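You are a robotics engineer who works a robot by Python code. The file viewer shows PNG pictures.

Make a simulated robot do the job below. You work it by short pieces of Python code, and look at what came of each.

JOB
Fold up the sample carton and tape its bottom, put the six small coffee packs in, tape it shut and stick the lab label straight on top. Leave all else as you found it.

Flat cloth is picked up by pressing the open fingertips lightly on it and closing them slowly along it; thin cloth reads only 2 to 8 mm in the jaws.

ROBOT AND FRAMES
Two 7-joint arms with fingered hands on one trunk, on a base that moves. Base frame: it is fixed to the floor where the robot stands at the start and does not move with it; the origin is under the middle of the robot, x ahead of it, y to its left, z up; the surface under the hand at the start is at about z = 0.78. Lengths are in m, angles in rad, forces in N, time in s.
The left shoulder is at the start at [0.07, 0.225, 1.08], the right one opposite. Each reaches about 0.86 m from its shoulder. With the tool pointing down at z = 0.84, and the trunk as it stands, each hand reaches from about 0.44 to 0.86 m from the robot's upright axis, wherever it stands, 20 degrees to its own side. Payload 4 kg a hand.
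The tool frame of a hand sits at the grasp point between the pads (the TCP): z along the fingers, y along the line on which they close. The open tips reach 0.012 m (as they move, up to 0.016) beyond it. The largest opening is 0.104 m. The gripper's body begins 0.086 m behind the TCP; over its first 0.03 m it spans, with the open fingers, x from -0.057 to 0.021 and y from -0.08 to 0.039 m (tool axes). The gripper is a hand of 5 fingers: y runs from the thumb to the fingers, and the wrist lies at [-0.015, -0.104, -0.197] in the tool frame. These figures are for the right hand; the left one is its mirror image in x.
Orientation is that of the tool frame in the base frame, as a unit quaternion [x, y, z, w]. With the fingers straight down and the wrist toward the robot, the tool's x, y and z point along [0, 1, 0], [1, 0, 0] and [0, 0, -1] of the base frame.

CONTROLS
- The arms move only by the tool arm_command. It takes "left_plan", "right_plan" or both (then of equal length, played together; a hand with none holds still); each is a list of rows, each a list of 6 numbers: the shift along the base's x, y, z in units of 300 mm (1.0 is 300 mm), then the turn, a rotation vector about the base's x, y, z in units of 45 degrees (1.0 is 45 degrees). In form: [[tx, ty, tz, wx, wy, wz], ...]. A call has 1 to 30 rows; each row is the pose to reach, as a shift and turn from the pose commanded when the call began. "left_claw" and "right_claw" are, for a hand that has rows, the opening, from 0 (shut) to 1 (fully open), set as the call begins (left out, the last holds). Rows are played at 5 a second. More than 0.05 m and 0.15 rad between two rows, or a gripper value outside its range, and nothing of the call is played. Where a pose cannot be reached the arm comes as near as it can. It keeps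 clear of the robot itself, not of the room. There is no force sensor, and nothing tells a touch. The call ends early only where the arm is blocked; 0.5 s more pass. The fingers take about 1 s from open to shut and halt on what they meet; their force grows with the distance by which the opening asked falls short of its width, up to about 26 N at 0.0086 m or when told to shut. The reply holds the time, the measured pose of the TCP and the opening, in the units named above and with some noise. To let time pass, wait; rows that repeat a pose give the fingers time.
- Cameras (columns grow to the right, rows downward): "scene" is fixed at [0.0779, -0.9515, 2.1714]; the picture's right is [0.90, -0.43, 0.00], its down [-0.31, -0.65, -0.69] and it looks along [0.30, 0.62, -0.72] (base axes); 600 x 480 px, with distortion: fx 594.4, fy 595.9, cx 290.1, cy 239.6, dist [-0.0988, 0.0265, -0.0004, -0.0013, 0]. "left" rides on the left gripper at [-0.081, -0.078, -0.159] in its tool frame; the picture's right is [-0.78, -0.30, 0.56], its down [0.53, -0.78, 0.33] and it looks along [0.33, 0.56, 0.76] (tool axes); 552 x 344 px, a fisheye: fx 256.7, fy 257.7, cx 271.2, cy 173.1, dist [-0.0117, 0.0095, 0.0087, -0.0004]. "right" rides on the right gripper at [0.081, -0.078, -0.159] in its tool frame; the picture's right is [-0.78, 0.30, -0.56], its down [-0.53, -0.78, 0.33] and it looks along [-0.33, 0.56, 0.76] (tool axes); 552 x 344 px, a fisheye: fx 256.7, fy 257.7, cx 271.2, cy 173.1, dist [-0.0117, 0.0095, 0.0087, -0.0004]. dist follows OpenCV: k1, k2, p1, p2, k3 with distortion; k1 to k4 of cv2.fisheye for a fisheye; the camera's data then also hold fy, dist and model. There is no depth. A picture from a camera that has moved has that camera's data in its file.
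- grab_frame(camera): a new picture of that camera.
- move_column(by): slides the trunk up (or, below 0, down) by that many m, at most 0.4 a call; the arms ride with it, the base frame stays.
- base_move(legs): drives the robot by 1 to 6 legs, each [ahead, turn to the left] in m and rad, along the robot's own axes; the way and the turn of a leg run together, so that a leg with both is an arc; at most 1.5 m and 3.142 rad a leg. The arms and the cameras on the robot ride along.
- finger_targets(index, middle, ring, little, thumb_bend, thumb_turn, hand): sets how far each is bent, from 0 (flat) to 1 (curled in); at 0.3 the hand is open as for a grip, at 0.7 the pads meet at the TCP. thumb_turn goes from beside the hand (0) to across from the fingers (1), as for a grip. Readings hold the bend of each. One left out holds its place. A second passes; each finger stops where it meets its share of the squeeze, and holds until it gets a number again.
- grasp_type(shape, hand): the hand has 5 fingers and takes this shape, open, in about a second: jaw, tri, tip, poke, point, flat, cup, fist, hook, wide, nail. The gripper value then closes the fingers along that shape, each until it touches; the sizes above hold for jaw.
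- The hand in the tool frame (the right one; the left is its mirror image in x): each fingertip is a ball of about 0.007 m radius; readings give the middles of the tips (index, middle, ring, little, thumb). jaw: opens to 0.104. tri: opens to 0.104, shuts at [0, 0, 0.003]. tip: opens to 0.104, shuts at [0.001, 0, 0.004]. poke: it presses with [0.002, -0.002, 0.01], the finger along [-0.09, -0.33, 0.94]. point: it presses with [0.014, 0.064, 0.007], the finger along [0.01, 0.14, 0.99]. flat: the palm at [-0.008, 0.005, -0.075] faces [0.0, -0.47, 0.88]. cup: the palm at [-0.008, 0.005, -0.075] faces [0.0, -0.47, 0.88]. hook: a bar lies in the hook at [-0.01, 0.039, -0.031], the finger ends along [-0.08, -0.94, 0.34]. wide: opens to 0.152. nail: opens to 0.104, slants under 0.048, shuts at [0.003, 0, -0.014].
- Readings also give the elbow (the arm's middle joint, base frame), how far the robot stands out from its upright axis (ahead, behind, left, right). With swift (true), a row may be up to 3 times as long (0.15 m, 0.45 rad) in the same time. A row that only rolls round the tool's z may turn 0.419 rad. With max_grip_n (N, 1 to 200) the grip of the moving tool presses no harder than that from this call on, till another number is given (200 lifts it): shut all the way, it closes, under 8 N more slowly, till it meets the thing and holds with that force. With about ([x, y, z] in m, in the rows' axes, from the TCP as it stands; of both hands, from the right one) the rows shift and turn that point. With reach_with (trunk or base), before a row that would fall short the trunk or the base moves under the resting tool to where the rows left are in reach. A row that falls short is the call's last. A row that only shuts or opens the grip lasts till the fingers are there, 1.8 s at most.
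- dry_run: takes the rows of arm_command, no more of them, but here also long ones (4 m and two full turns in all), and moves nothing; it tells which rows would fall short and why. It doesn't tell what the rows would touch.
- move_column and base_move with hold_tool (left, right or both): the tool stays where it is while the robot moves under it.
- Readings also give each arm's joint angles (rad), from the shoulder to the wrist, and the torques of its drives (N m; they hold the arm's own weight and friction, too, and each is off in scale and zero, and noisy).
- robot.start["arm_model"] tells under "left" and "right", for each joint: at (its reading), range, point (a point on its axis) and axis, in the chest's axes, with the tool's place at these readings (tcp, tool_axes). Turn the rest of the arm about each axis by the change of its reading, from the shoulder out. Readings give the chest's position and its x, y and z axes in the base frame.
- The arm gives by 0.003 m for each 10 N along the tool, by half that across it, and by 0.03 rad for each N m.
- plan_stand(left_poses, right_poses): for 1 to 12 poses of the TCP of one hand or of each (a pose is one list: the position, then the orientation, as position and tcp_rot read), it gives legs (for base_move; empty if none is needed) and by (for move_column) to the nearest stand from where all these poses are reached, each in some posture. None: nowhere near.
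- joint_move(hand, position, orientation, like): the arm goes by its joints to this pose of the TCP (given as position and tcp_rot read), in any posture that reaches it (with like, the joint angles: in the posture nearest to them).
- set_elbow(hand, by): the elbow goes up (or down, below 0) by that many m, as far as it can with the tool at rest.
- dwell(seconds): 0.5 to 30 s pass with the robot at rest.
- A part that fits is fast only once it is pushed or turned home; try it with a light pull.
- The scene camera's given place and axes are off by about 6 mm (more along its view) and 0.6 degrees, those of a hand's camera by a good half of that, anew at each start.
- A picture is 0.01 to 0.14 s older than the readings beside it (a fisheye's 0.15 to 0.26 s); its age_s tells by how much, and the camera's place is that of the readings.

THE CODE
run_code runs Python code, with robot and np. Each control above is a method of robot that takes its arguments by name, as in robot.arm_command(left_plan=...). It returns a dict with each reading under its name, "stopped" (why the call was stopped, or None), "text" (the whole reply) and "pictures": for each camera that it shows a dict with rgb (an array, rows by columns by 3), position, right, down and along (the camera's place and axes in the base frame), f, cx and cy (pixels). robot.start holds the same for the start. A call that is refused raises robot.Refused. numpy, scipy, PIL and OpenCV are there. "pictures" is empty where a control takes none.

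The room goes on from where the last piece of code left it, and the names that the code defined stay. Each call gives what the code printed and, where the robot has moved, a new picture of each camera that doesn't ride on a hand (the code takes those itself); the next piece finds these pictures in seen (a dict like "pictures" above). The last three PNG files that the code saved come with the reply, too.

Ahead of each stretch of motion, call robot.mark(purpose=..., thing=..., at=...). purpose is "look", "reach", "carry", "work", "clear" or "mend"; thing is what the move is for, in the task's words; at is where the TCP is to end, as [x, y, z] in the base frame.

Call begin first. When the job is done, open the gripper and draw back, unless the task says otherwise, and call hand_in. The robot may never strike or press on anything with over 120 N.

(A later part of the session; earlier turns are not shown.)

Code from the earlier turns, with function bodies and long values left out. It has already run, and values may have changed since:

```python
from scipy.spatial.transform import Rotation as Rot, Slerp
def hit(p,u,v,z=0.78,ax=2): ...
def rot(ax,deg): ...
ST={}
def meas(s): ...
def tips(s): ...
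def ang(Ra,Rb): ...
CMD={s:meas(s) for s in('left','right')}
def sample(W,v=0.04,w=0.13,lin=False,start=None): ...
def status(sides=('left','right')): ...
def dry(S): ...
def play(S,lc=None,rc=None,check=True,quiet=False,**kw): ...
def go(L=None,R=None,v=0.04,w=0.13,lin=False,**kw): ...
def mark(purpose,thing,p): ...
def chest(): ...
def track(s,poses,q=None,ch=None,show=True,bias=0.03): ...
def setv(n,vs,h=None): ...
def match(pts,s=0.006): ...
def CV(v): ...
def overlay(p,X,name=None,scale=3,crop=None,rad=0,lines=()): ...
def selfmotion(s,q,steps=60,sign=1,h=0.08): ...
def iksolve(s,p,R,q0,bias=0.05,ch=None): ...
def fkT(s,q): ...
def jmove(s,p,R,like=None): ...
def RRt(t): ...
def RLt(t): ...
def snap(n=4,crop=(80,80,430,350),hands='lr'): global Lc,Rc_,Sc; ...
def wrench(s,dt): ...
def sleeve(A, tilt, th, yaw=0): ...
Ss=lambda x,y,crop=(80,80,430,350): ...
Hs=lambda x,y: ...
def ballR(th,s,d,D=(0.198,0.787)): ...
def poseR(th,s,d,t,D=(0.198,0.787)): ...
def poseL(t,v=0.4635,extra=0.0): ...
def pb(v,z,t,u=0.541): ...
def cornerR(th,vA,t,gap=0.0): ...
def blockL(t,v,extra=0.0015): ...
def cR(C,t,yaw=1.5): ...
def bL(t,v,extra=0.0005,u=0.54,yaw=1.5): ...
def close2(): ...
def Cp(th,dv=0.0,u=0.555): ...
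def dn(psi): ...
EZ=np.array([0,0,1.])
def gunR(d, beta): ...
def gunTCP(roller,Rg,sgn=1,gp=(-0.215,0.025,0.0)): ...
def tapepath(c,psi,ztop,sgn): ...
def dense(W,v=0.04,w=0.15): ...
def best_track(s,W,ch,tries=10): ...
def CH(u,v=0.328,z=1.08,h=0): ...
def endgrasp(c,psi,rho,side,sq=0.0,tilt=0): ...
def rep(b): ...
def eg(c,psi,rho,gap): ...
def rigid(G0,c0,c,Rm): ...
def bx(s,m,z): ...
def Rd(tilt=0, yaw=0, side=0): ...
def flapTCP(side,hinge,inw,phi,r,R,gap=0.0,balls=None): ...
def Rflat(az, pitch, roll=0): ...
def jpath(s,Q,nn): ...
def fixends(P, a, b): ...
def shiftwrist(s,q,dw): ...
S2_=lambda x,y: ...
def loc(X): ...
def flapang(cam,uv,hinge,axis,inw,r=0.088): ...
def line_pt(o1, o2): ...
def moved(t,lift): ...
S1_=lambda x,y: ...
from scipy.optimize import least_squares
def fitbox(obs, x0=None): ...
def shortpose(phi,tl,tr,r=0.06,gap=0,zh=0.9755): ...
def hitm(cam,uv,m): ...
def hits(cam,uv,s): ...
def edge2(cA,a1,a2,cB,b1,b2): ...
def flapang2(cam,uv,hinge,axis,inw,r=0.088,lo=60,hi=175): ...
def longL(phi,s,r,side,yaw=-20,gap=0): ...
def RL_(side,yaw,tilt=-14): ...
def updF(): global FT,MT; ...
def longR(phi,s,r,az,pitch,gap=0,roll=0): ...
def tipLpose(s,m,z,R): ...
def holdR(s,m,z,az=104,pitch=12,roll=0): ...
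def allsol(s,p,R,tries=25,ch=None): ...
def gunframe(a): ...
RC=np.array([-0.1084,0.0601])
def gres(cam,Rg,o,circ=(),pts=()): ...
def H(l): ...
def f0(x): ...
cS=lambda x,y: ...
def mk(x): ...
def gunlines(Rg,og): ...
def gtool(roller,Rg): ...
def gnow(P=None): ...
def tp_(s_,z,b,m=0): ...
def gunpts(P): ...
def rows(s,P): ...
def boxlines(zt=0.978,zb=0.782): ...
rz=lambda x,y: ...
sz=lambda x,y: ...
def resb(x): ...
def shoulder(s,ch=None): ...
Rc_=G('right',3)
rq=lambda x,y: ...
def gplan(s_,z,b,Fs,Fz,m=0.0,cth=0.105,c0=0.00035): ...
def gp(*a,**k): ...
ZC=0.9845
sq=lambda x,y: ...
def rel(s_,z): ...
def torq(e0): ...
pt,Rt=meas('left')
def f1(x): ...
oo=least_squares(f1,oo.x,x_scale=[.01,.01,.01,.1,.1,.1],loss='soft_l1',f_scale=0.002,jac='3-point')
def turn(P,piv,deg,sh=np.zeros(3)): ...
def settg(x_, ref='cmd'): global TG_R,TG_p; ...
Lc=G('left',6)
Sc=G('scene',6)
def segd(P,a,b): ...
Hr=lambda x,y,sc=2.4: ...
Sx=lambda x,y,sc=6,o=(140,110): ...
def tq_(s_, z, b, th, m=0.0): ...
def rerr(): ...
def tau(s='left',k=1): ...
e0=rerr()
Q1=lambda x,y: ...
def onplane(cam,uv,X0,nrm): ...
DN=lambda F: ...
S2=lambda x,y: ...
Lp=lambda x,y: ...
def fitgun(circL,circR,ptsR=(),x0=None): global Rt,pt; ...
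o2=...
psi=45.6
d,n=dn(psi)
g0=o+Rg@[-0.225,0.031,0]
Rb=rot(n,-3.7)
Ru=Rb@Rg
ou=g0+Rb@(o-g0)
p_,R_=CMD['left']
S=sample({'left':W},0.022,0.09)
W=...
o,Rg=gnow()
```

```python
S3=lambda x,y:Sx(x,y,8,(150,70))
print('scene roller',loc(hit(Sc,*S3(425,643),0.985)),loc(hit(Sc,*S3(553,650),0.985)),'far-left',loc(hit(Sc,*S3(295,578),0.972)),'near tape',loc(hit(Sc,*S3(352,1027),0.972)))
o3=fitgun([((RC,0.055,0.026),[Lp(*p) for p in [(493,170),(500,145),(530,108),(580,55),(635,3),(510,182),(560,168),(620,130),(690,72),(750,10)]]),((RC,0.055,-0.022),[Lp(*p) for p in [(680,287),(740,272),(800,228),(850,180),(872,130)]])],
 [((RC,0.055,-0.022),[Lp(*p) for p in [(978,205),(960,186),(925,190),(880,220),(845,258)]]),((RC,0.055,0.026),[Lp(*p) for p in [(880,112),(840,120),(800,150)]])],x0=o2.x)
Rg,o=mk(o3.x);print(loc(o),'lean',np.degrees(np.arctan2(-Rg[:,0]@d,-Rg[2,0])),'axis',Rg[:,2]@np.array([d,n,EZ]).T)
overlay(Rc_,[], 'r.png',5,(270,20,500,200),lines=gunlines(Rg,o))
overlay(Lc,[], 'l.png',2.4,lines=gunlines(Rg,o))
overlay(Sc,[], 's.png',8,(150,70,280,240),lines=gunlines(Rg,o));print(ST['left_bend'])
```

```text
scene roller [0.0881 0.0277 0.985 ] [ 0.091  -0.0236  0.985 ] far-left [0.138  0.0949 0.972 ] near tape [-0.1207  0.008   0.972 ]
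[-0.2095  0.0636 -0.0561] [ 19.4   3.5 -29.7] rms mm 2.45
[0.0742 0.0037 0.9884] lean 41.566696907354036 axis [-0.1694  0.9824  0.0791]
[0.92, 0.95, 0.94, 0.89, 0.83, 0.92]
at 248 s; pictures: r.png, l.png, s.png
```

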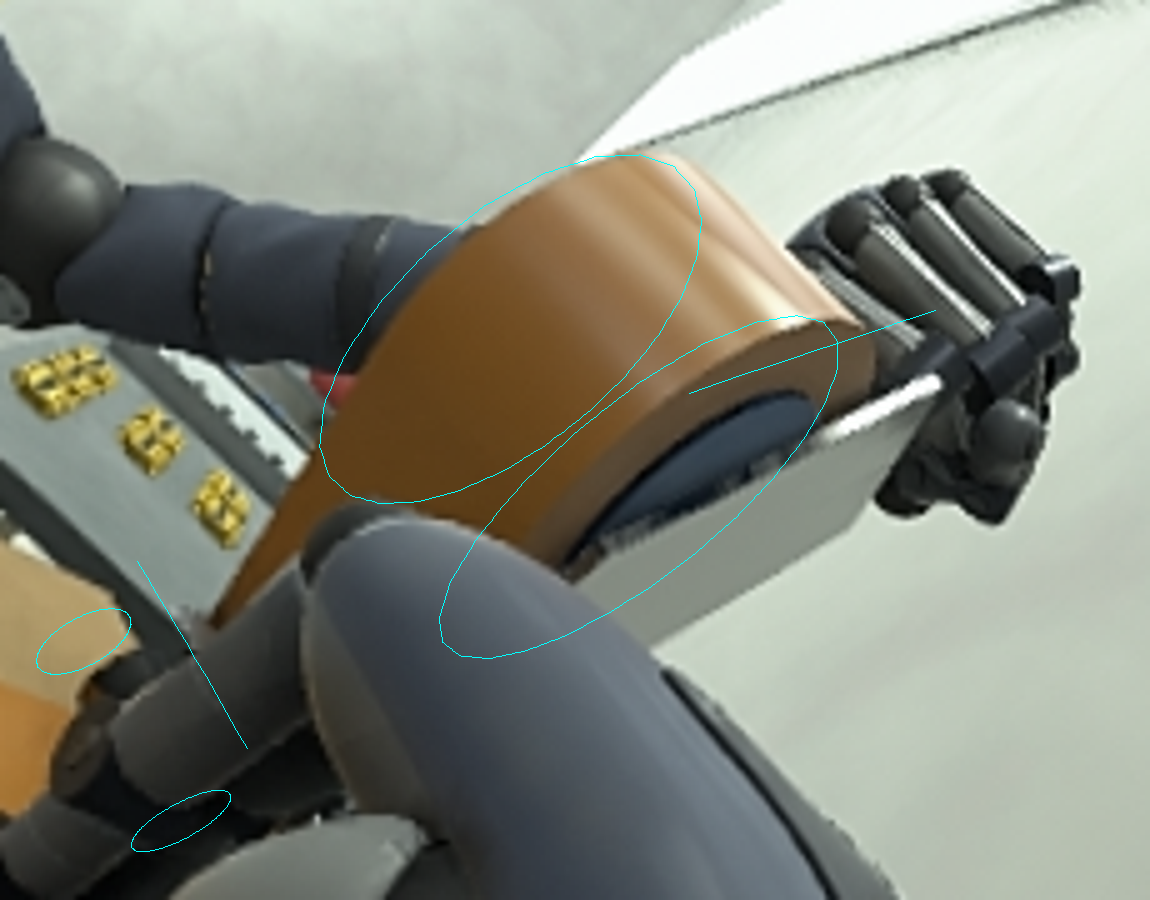

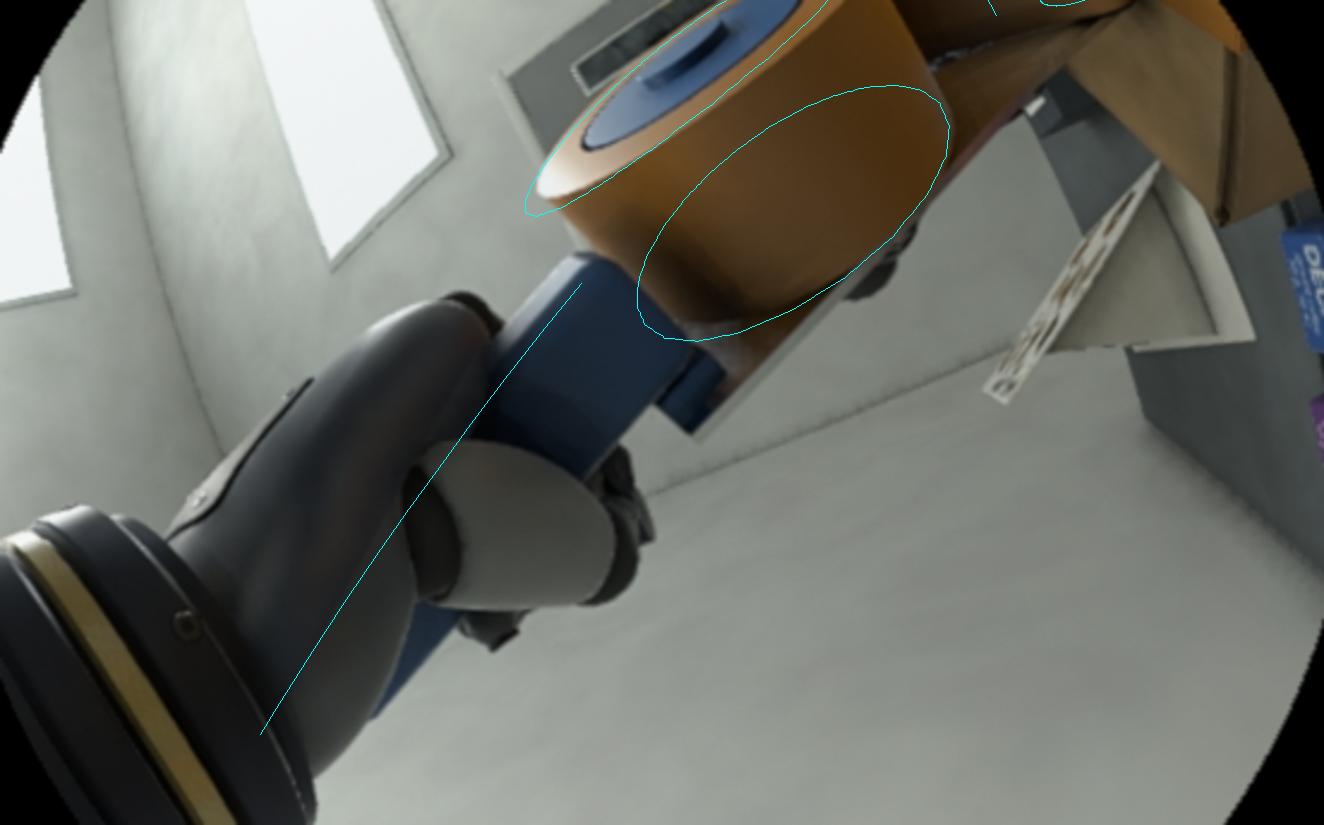

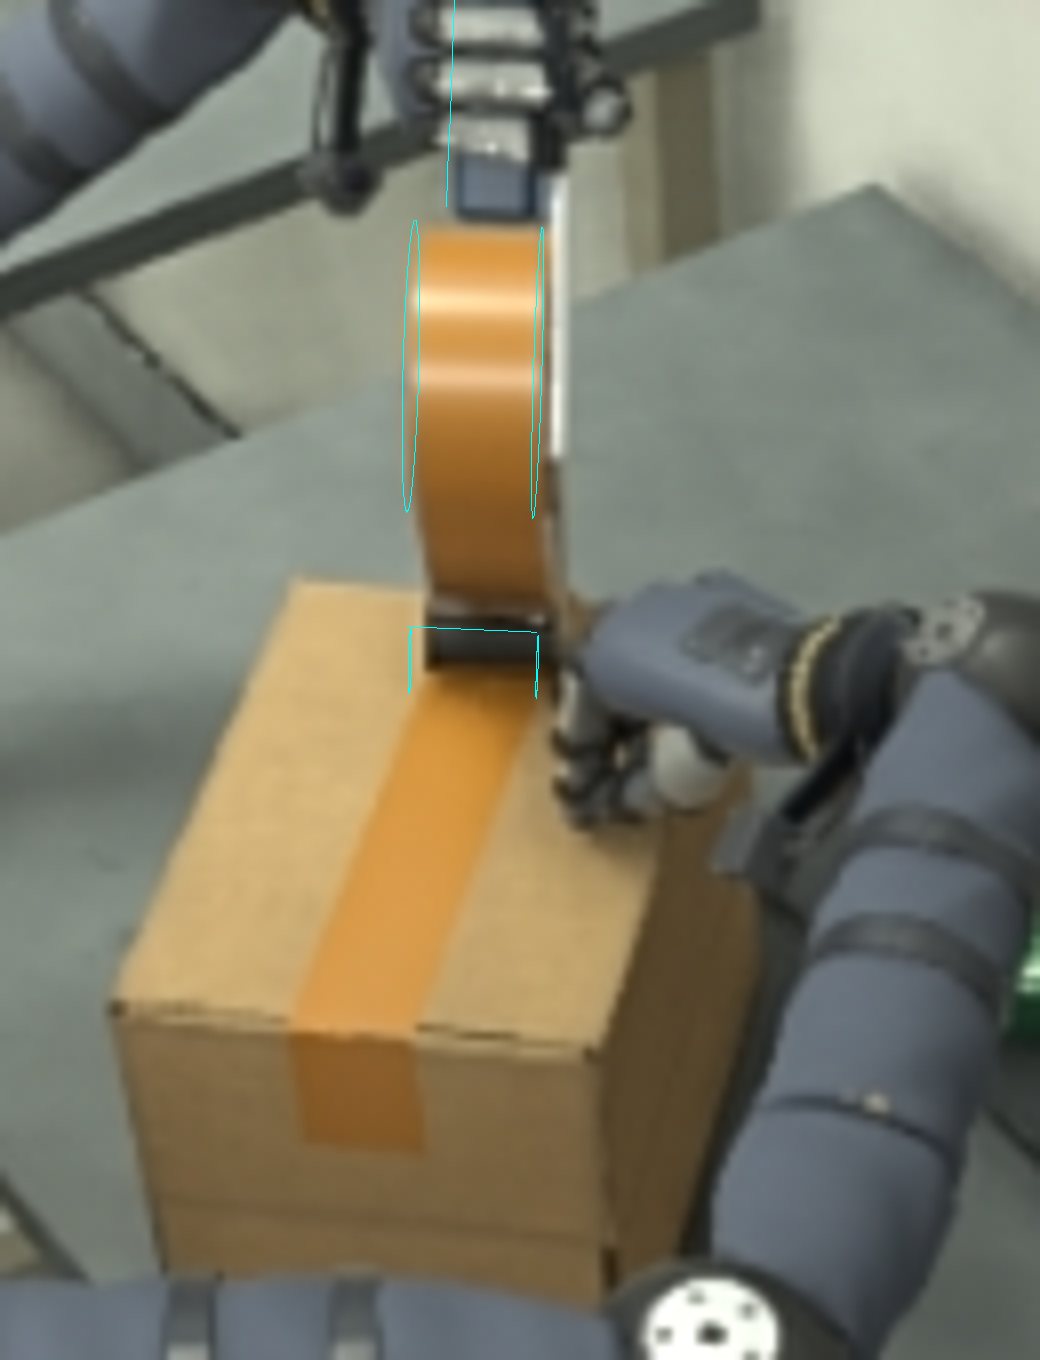

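```python
Rg,o=mk(o3.x)
g0=o+Rg@[-0.225,0.031,0];on=bx(0.0825,-0.002,0.9845)
a_=o-g0;b_=on-g0;Rc2=Rot.from_rotvec(np.cross(a_,b_)/np.linalg.norm(a_)/np.linalg.norm(b_)).as_matrix();Rg=Rc2@Rg;o=on
print('lean',np.degrees(np.arctan2(-Rg[:,0]@d,-Rg[2,0])),'axis',Rg[:,2]@np.array([d,n,EZ]).T)
p_,R_=CMD['left'];TG_R=R_.T@Rg;TG_p=R_.T@(o-p_)
W=[tp_(0.10,0.9845,40,0),tp_(0.126,0.9845,41,0.001),tp_(0.135,1.0,50,0.002),tp_(0.168,0.998,66,0.003),tp_(0.18,0.975,80,0.003)]
S=sample({'left':W},[0.012,0.015,0.02,0.02,0.02],0.085);print(len(S['left']),dry(S)[:300]);r=track('left',S['left'])
for w_ in W: print({k:loc(v) for k,v in gunpts(w_).items() if k in('wrist','cam','butt')})
```

```text
lean 39.27700544364041 axis [-0.1869  0.981   0.0519]
15 left hand would fall short: row 10, 11, 12, 13, 14, 15 (row 10: the arm is stretched; short by 0.021 m and 0.052 rad; no clear posture reaches the last pose from here; it does with the base 0.1 m ahead and 0.0 to the left; it does with the tool turned by [0.227, 0.349, 0.332] rad about the base axes
left 0 [ 1.17  0.57 -0.47  1.26  2.39 -1.28 -2.41] 0.0 0.0 [0.45 0.69 1.  ]
left 2 [ 1.21  0.42 -0.31  1.05  2.29 -1.52 -2.44] 0.0 0.0 [0.47 0.64 1.  ]
left 4 [ 1.25  0.36 -0.17  0.86  2.2  -1.64 -2.45] 0.0 0.0 [0.48 0.63 1.01]
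left 6 [ 1.32  0.32 -0.04  0.61  2.14 -1.73 -2.46] 0.0 0.0 [0.49 0.62 1.03]
left 8 [ 1.47  0.32  0.07  0.21  2.04 -1.84 -2.58] 0.003 0.01 [0.49 0.62 1.08]
left 10 [ 1.4   0.3   0.38  0.21  1.82 -1.82 -2.53] 0.013 0.05 [0.49 0.62 1.06]
left 12 [ 1.33  0.31  0.34  0.21  1.97 -1.78 -2.52] 0.022 0.07 [0.49 0.62 1.03]
left 14 [ 1.24  0.32  0.25  0.21  2.14 -1.74 -2.52] 0.03 0.1 [0.48 0.62 1.01]
 worst 0.0295 0.097
{'butt': array([ 0.2691, -0.    ,  1.2342]), 'wrist': array([0.3465, 0.0776, 1.164 ]), 'cam': array([0.2912, 0.0493, 1.0775])}
{'butt': array([0.2994, 0.001 , 1.2313]), 'wrist': array([0.3756, 0.0786, 1.1597]), 'cam': array([0.3188, 0.0503, 1.0742])}
{'butt': array([0.3449, 0.002 , 1.2166]), 'wrist': array([0.4089, 0.0796, 1.134 ]), 'cam': array([0.3395, 0.0513, 1.0584])}
{'butt': array([0.4295, 0.003 , 1.1483]), 'wrist': array([0.4683, 0.0806, 1.0513]), 'cam': array([0.3807, 0.0523, 0.9978])}
{'butt': array([0.4701, 0.003 , 1.0576]), 'wrist': array([0.4842, 0.0806, 0.954 ]), 'cam': array([0.3863, 0.0523, 0.9233])}
at 248 s; pictures: scene
```

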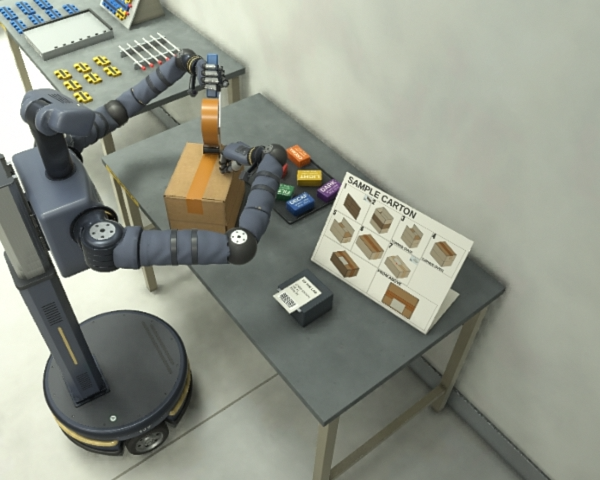

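```python
W=[tp_(0.10,0.9845,40,0),tp_(0.124,0.9845,41,0.001),tp_(0.133,1.0,45,0.002),tp_(0.158,1.0,50,0.003)]
mark('work','tape on the carton bottom: roll to the far rim',W[-1][0])
go(L=W,v=[0.012,0.015,0.02,0.02],w=0.085)
snap(crop=(130,40,290,240))
o,Rg=gnow()
overlay(Sc,[], 's.png',8,(150,50,280,220),lines=gunlines(Rg,o));print(loc(o))
```

```text
left p [0.7783 0.4599 1.1825] err mm [-2.8 -0.9  0.1] rot [ 0.3  0.3 -0.1] w 0.0227 q [ 1.43  0.41 -0.43  0.48  2.46 -1.73 -2.58] elb [0.48 0.64 1.06]
[0.1556 0.0058 1.0006]
at 250 s; pictures: scene, l.png, r.png, s.png
```

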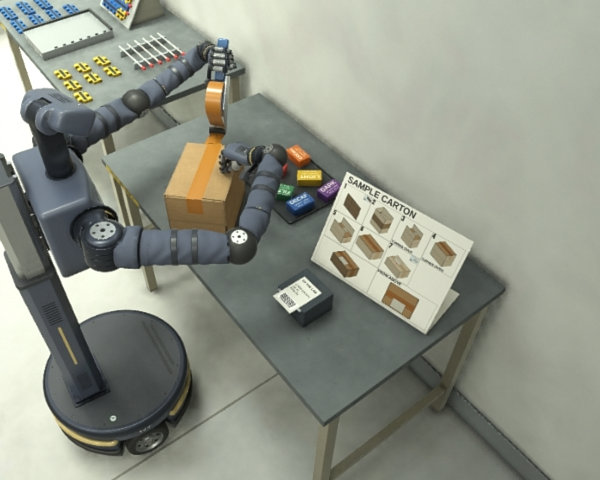

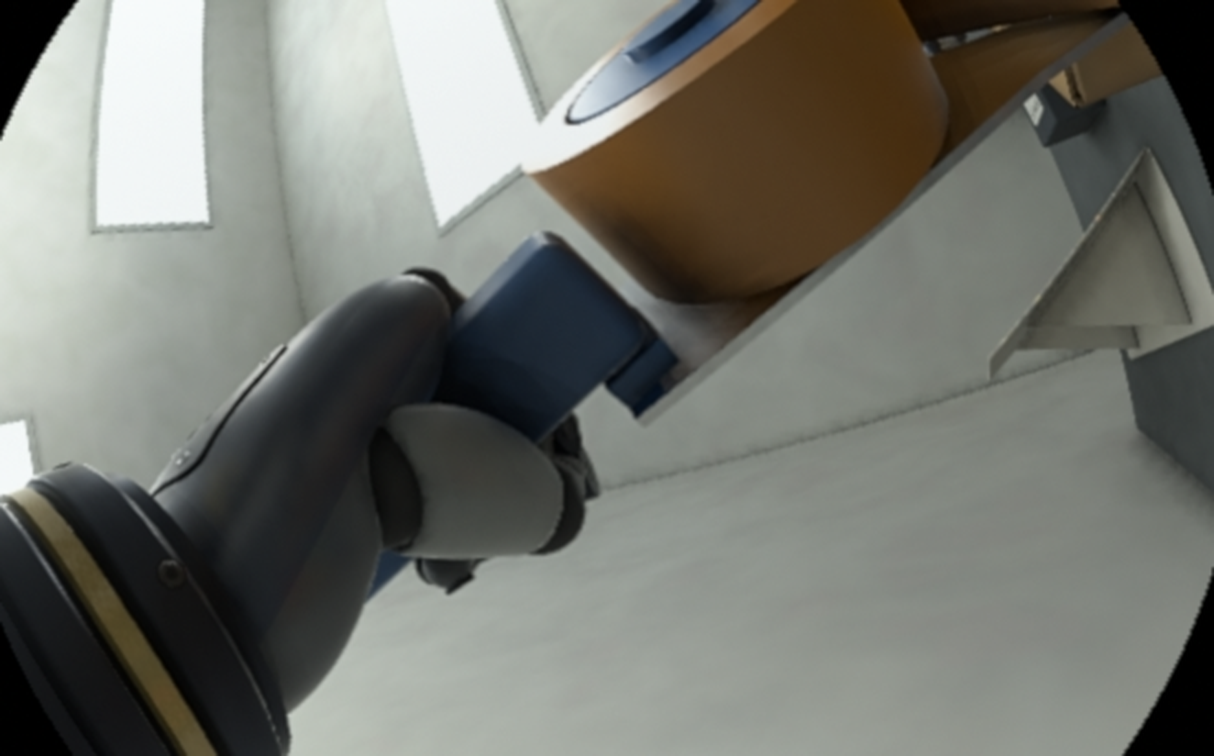

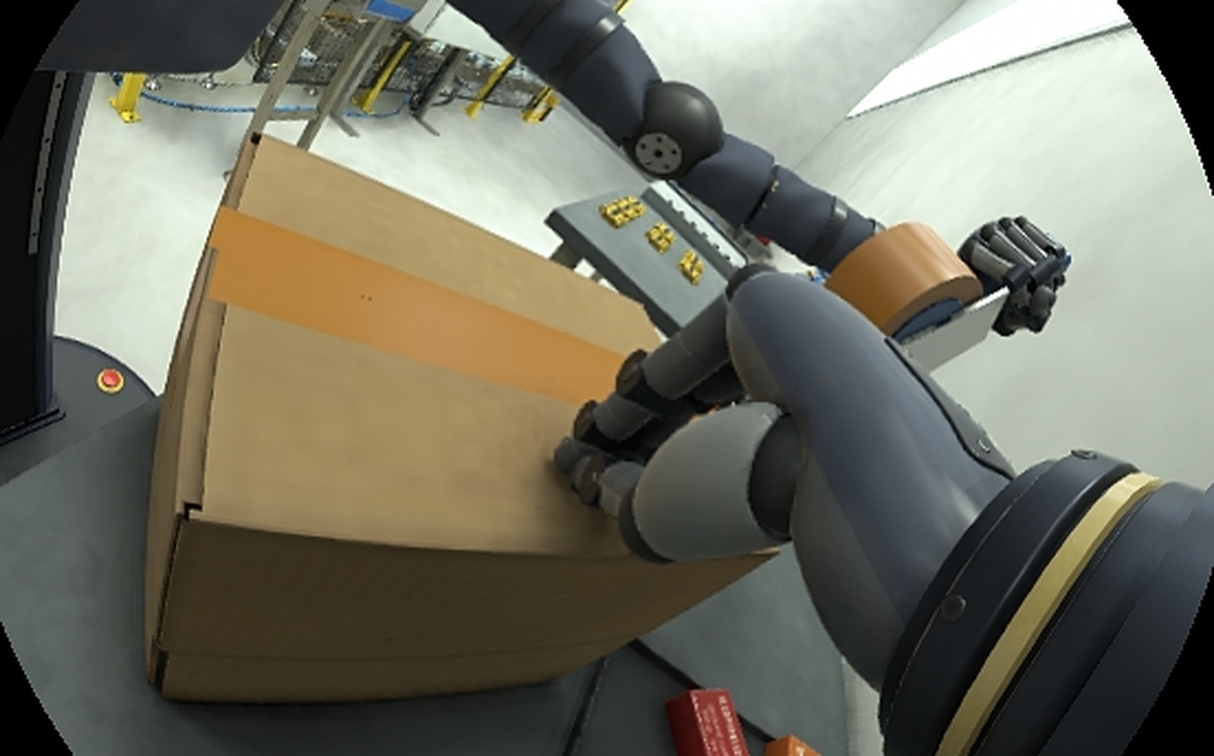

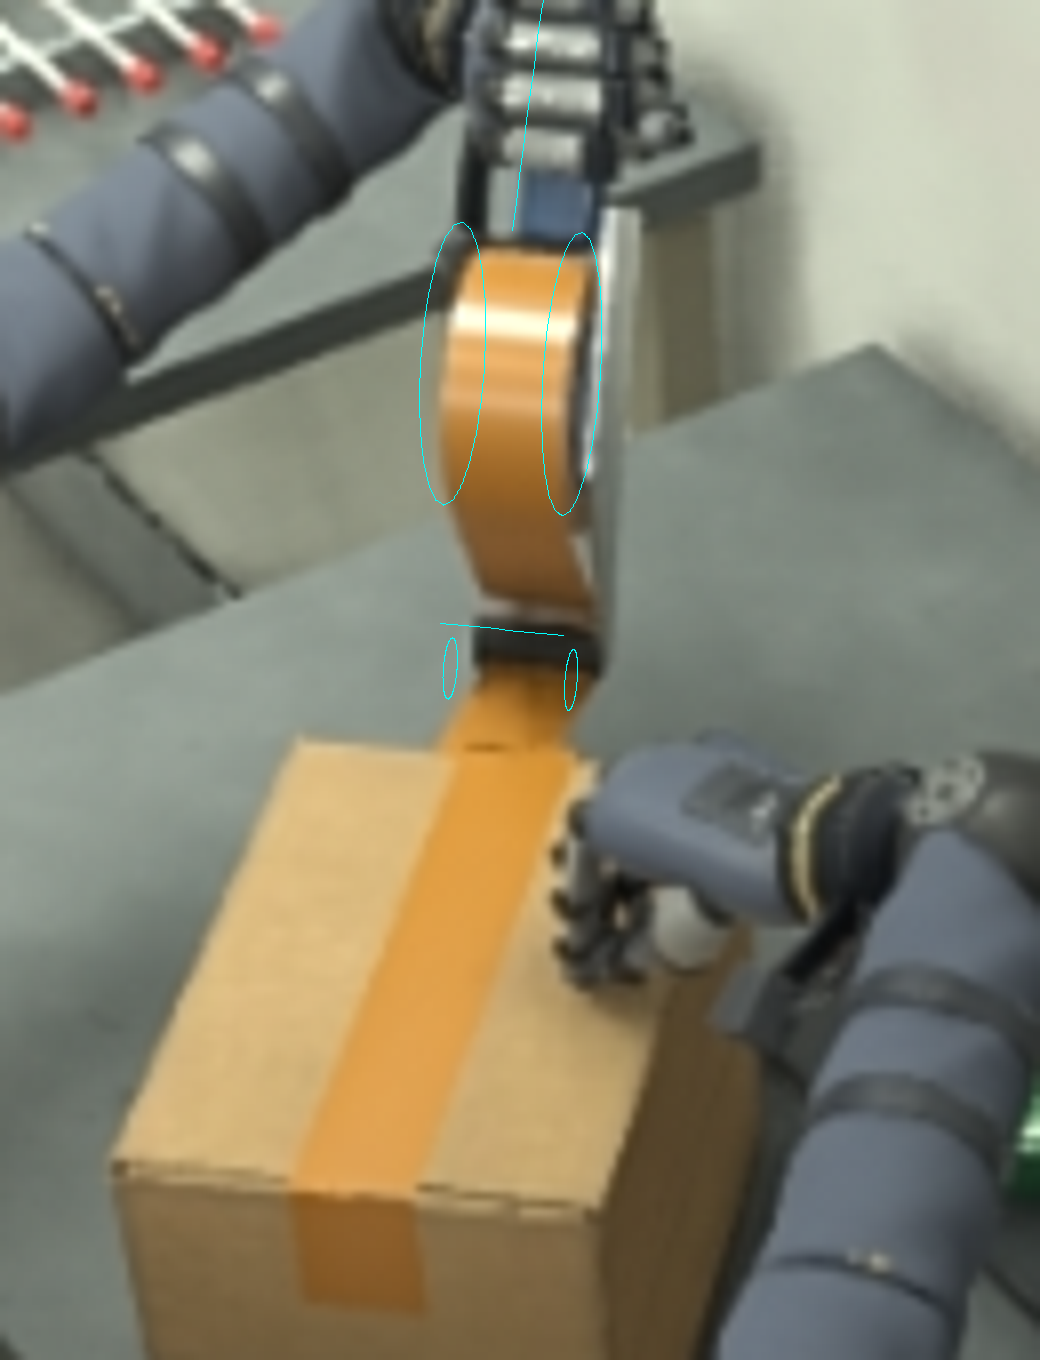

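```python
SB=0.007*d+0.005*n
def fitgun(circL,circR=(),ptsS=(),x0=None,ptsR=()):
    global pt,Rt
    pt,Rt=meas('left');Sb=dict(Sc);Sb['position']=Sc['position']-SB
    def res(x):
        Rg,o=mk(x);return np.r_[gres(Lc,Rg,o,circL),np.array(gres(Rc_,Rg,o,circR,ptsR))*0.5,gres(Sb,Rg,o,(),ptsS),(x-x0)*[0.02,0.02,0.02,0.004,0.004,0.004]]
    x0=np.array(oo.x if x0 is None else x0);o_=least_squares(res,x0);Rg,o=mk(o_.x)
    print(o_.x[:3].round(4),np.degrees(o_.x[3:]).round(1),'rms mm',(o_.fun[:-6].std()*1000).round(2),'roller',loc(o),'lean',np.degrees(np.arctan2(-Rg[:,0]@d,-Rg[2,0])).round(1),'axis',(Rg[:,2]@np.array([d,n,EZ]).T).round(3));return o_
def rollpts(top_,bot_): return [((RC,0.055,0.026),[Lp(*p) for p in top_]),((RC,0.055,-0.022),[Lp(*p) for p in bot_])]
S4=lambda x,y:Sx(x,y,8,(150,50))
o4=fitgun(rollpts([(523,165),(540,125),(600,60),(665,5),(535,173),(600,145),(680,95),(750,35),(785,2)],[(680,303),(740,298),(810,272),(880,220),(935,160),(948,115)]),(),[((0,0,0.026),S4(475,643),0.7),((0,0,-0.026),S4(600,652),0.7)],x0=o2.x)
Rg,o=mk(o4.x)
overlay(Rc_,[], 'r.png',5,(270,20,500,200),lines=gunlines(Rg,o))
overlay(Lc,[], 'l.png',2.4,lines=gunlines(Rg,o))
```

```text
[-0.219   0.0113 -0.0757] [ 20.5   0.1 -10.5] rms mm 0.64 roller [0.2056 0.0056 0.9717] lean 31.3 axis [0.007 1.    0.018]
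at 250 s; pictures: r.png, l.png
```

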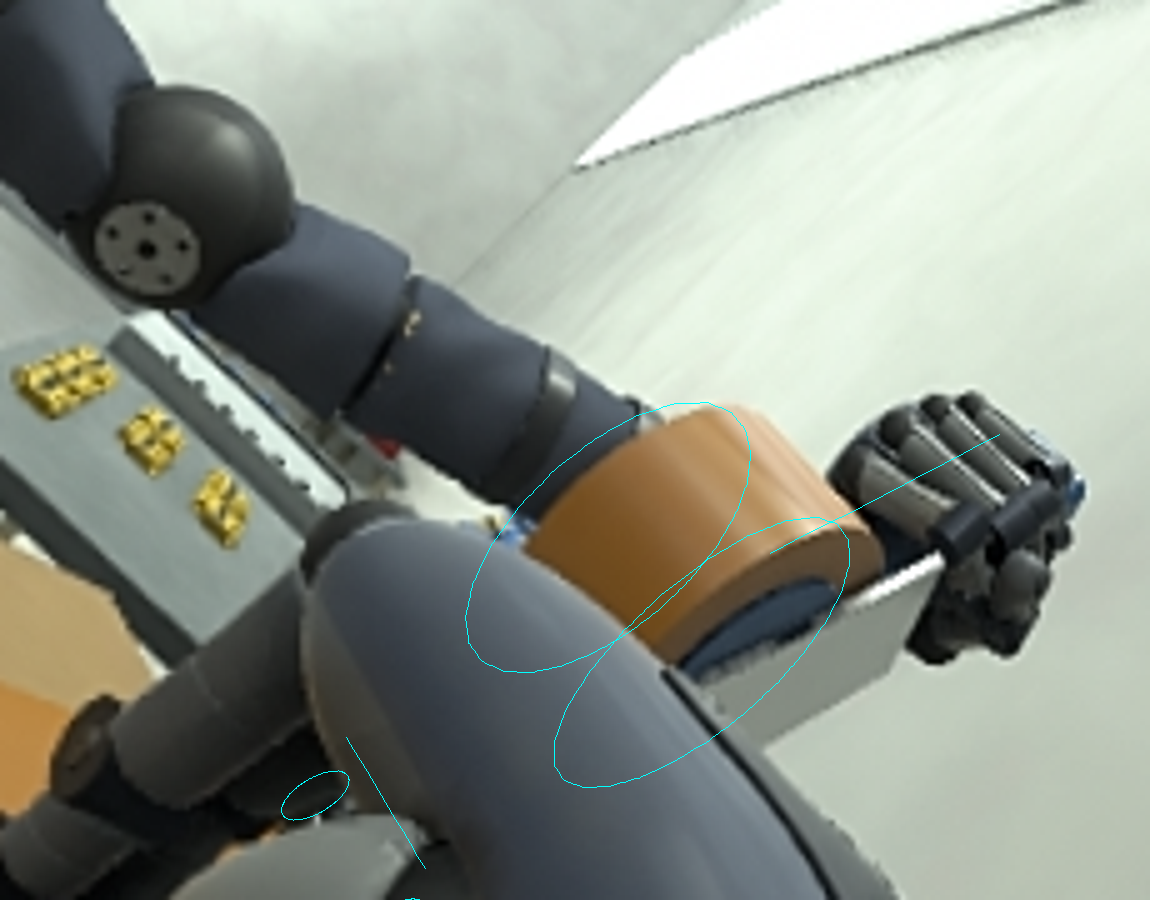

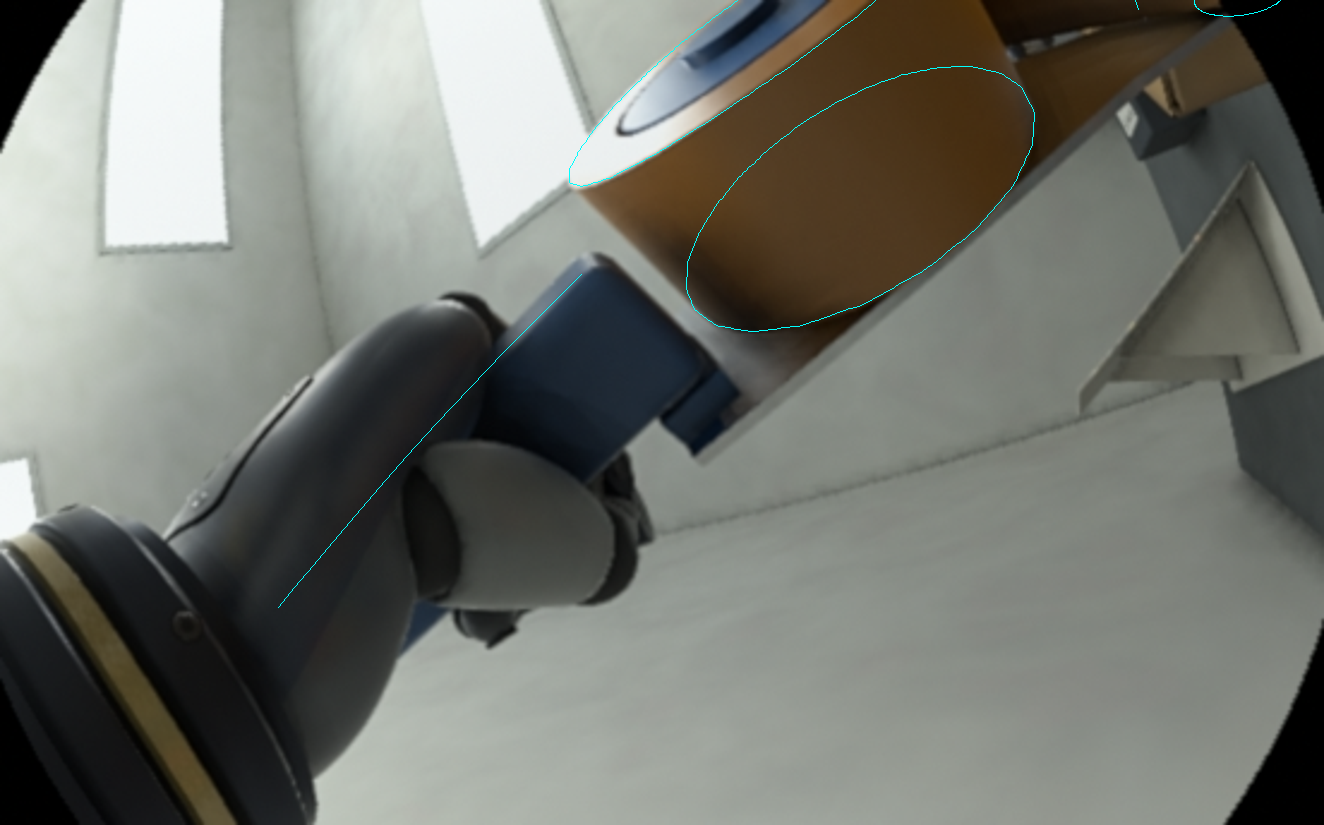

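```python
oo=o4;settg(o4.x)
for b in (55,62,70):
    W=[tp_(0.185,0.945,45,0.004),tp_(0.156,0.925,b,0.004)]
    S=sample({'left':W},0.02,0.085);print(b,dry(S)[:100],track('left',S['left'],show=False)[-1][0].round(2))
```

```text
55 every row is in reach
left fingertips at the last pose, as now bent (base frame): [[0.657, 0.664, 1. [ 1.22  0.28  0.16  0.34  2.19 -1.77 -2.51]
62 every row is in reach
left fingertips at the last pose, as now bent (base frame): [[0.666, 0.678, 1. [ 1.25  0.28  0.32  0.19  2.08 -1.79 -2.52]
70 left hand would fall short: row 6, 7, 8 (row 6: joint 4 at its end (1 is at the shoulder); short by  [ 1.2   0.27  0.45  0.18  2.05 -1.75 -2.47]
at 250 s; pictures: scene
```

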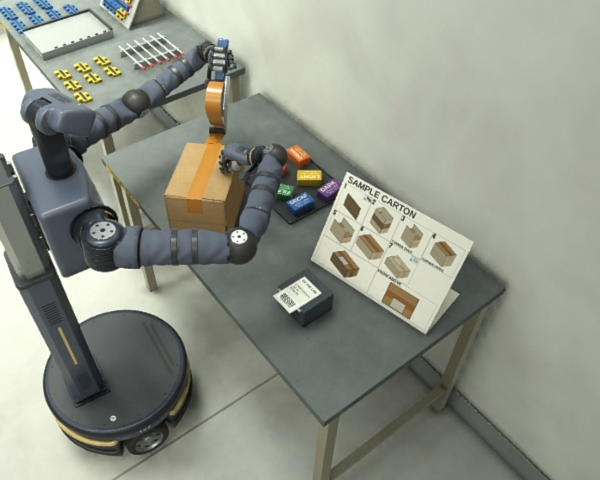

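```python
mark('work','tape on the carton bottom: press it on the far wall',tq_(0.146,0.925,55,8,0.004)[0])
go(L=[tp_(0.185,0.947,44,0.004),tp_(0.153,0.928,53,0.004)],v=0.02,w=0.085)
e0=rerr();t0=tau()
for th in (4,8,11,14):
    go(L=[tq_(0.146,0.925,53,th,0.004)],v=0.014,w=0.075,quiet=True)
    M=torq(e0);print(th,'M',M,'F',DN(wrench('left',tau()-t0)))
    if M<-0.75: break
snap(crop=(130,40,290,240))
```

```text
left p [0.7921 0.4783 1.0998] err mm [-2.2  0.6 -0.3] rot [ 0.5  0.3 -0.1] w 0.0229 q [ 1.13  0.34 -0.11  0.54  2.46 -1.66 -2.49] elb [0.47 0.62 0.98]
4 M -0.41 F [-1.4  0.3 -0.8]
8 M -0.74 F [-3.4 -0.8 -1.4]
11 M -1.27 F [-4.6 -2.5 -1.2]
at 253 s; pictures: scene, l.png, r.png, s.png
```

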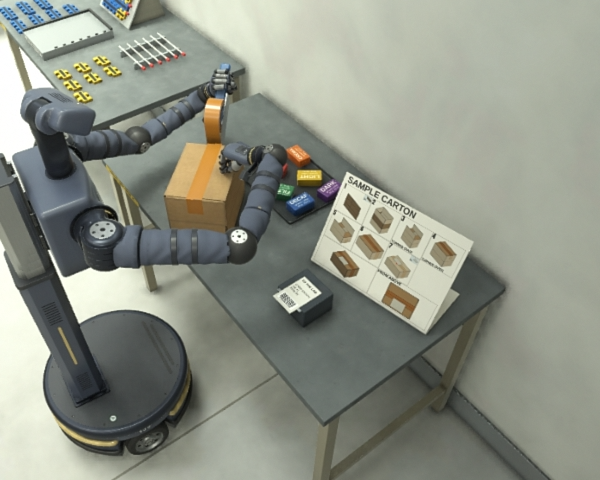

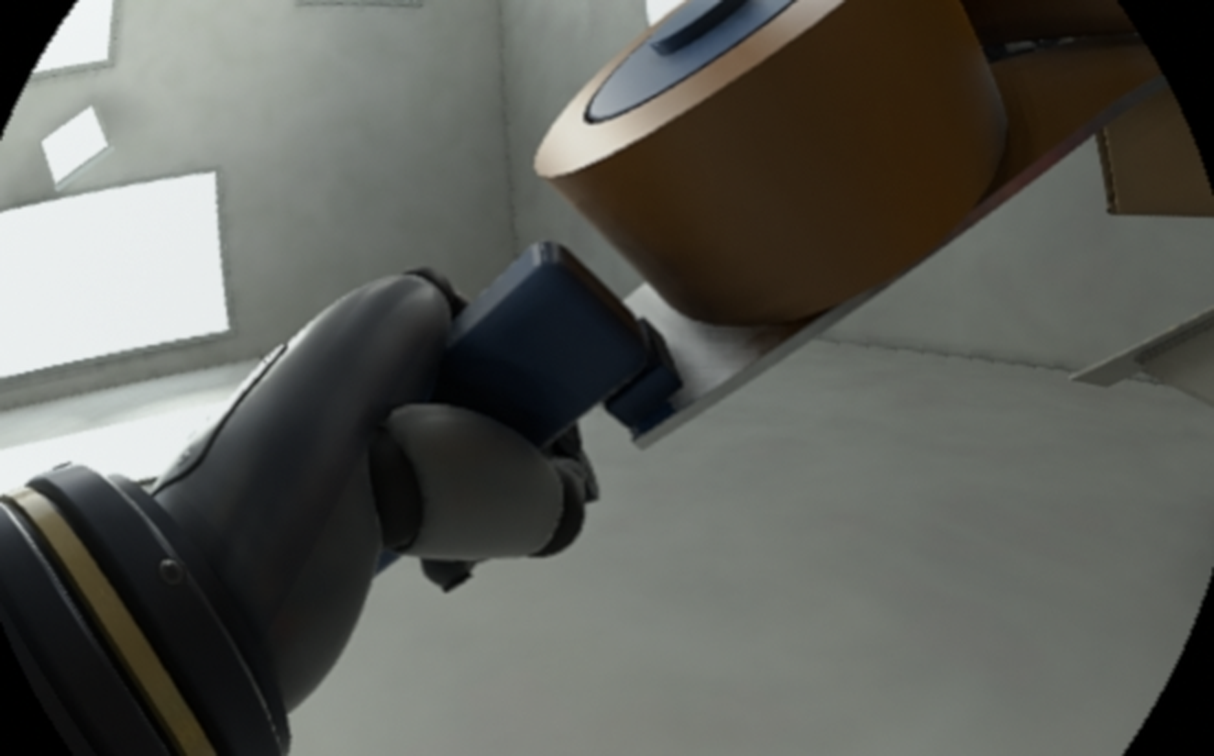

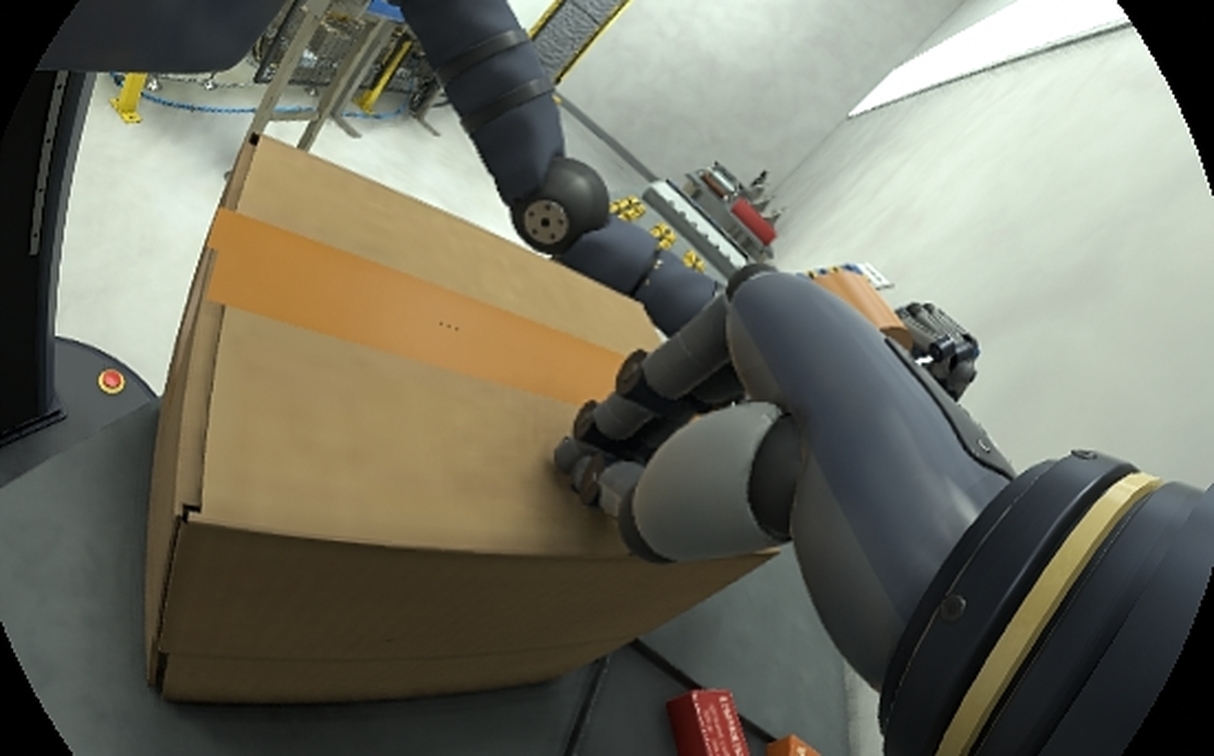

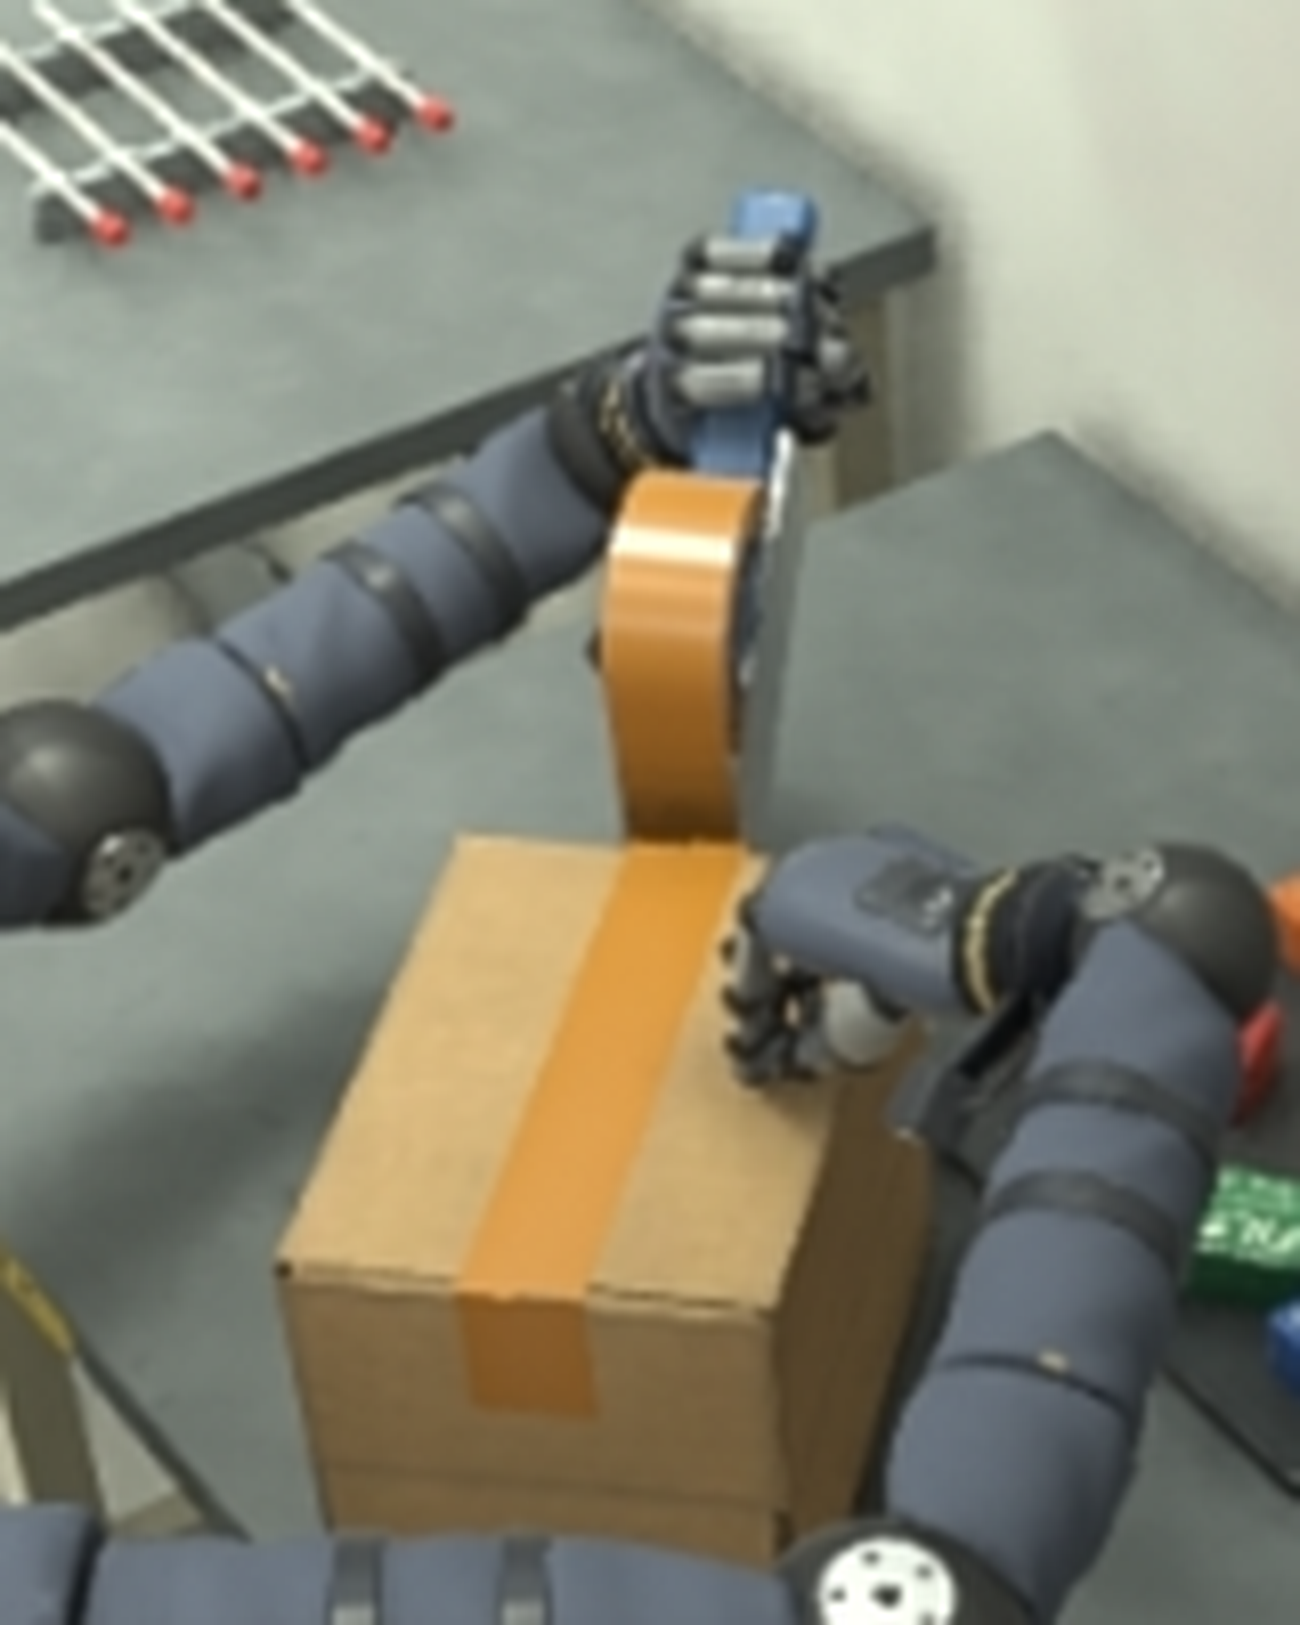

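```python
mark('work','tape on the carton bottom: cut it at the far wall',tq_(0.149,0.917,25,9,0.004)[0])
go(L=[tq_(0.146,0.917,51,11,0.004),tq_(0.147,0.917,37,10,0.004),tq_(0.149,0.917,25,9,0.004)],v=0.016,w=0.075)
print('M',torq(e0))
W=[tq_(0.168,0.925,27,3,0.004),tq_(0.172,0.965,27,3,0.004),tq_(0.165,1.02,25,3,0.004)]
mark('clear','tape gun',W[-1][0])
go(L=W,v=0.022)
snap(crop=(130,40,290,240))
```

```text
left p [0.7214 0.4094 1.1427] err mm [-2.3  3.7  4. ] rot [ 2.3 -0.9 -0.3] w 0.0234 q [ 1.02  0.36 -0.13  1.12  2.26 -1.51 -2.38] elb [0.46 0.63 0.95]
M -1.23
left p [0.7327 0.4158 1.2392] err mm [-1.9 -1.1 -0.1] rot [0.2 0.5 0.2] w 0.0231 q [ 1.29  0.36 -0.17  0.96  2.23 -1.54 -2.31] elb [0.48 0.63 1.02]
at 256 s; pictures: scene, l.png, r.png, s.png
```

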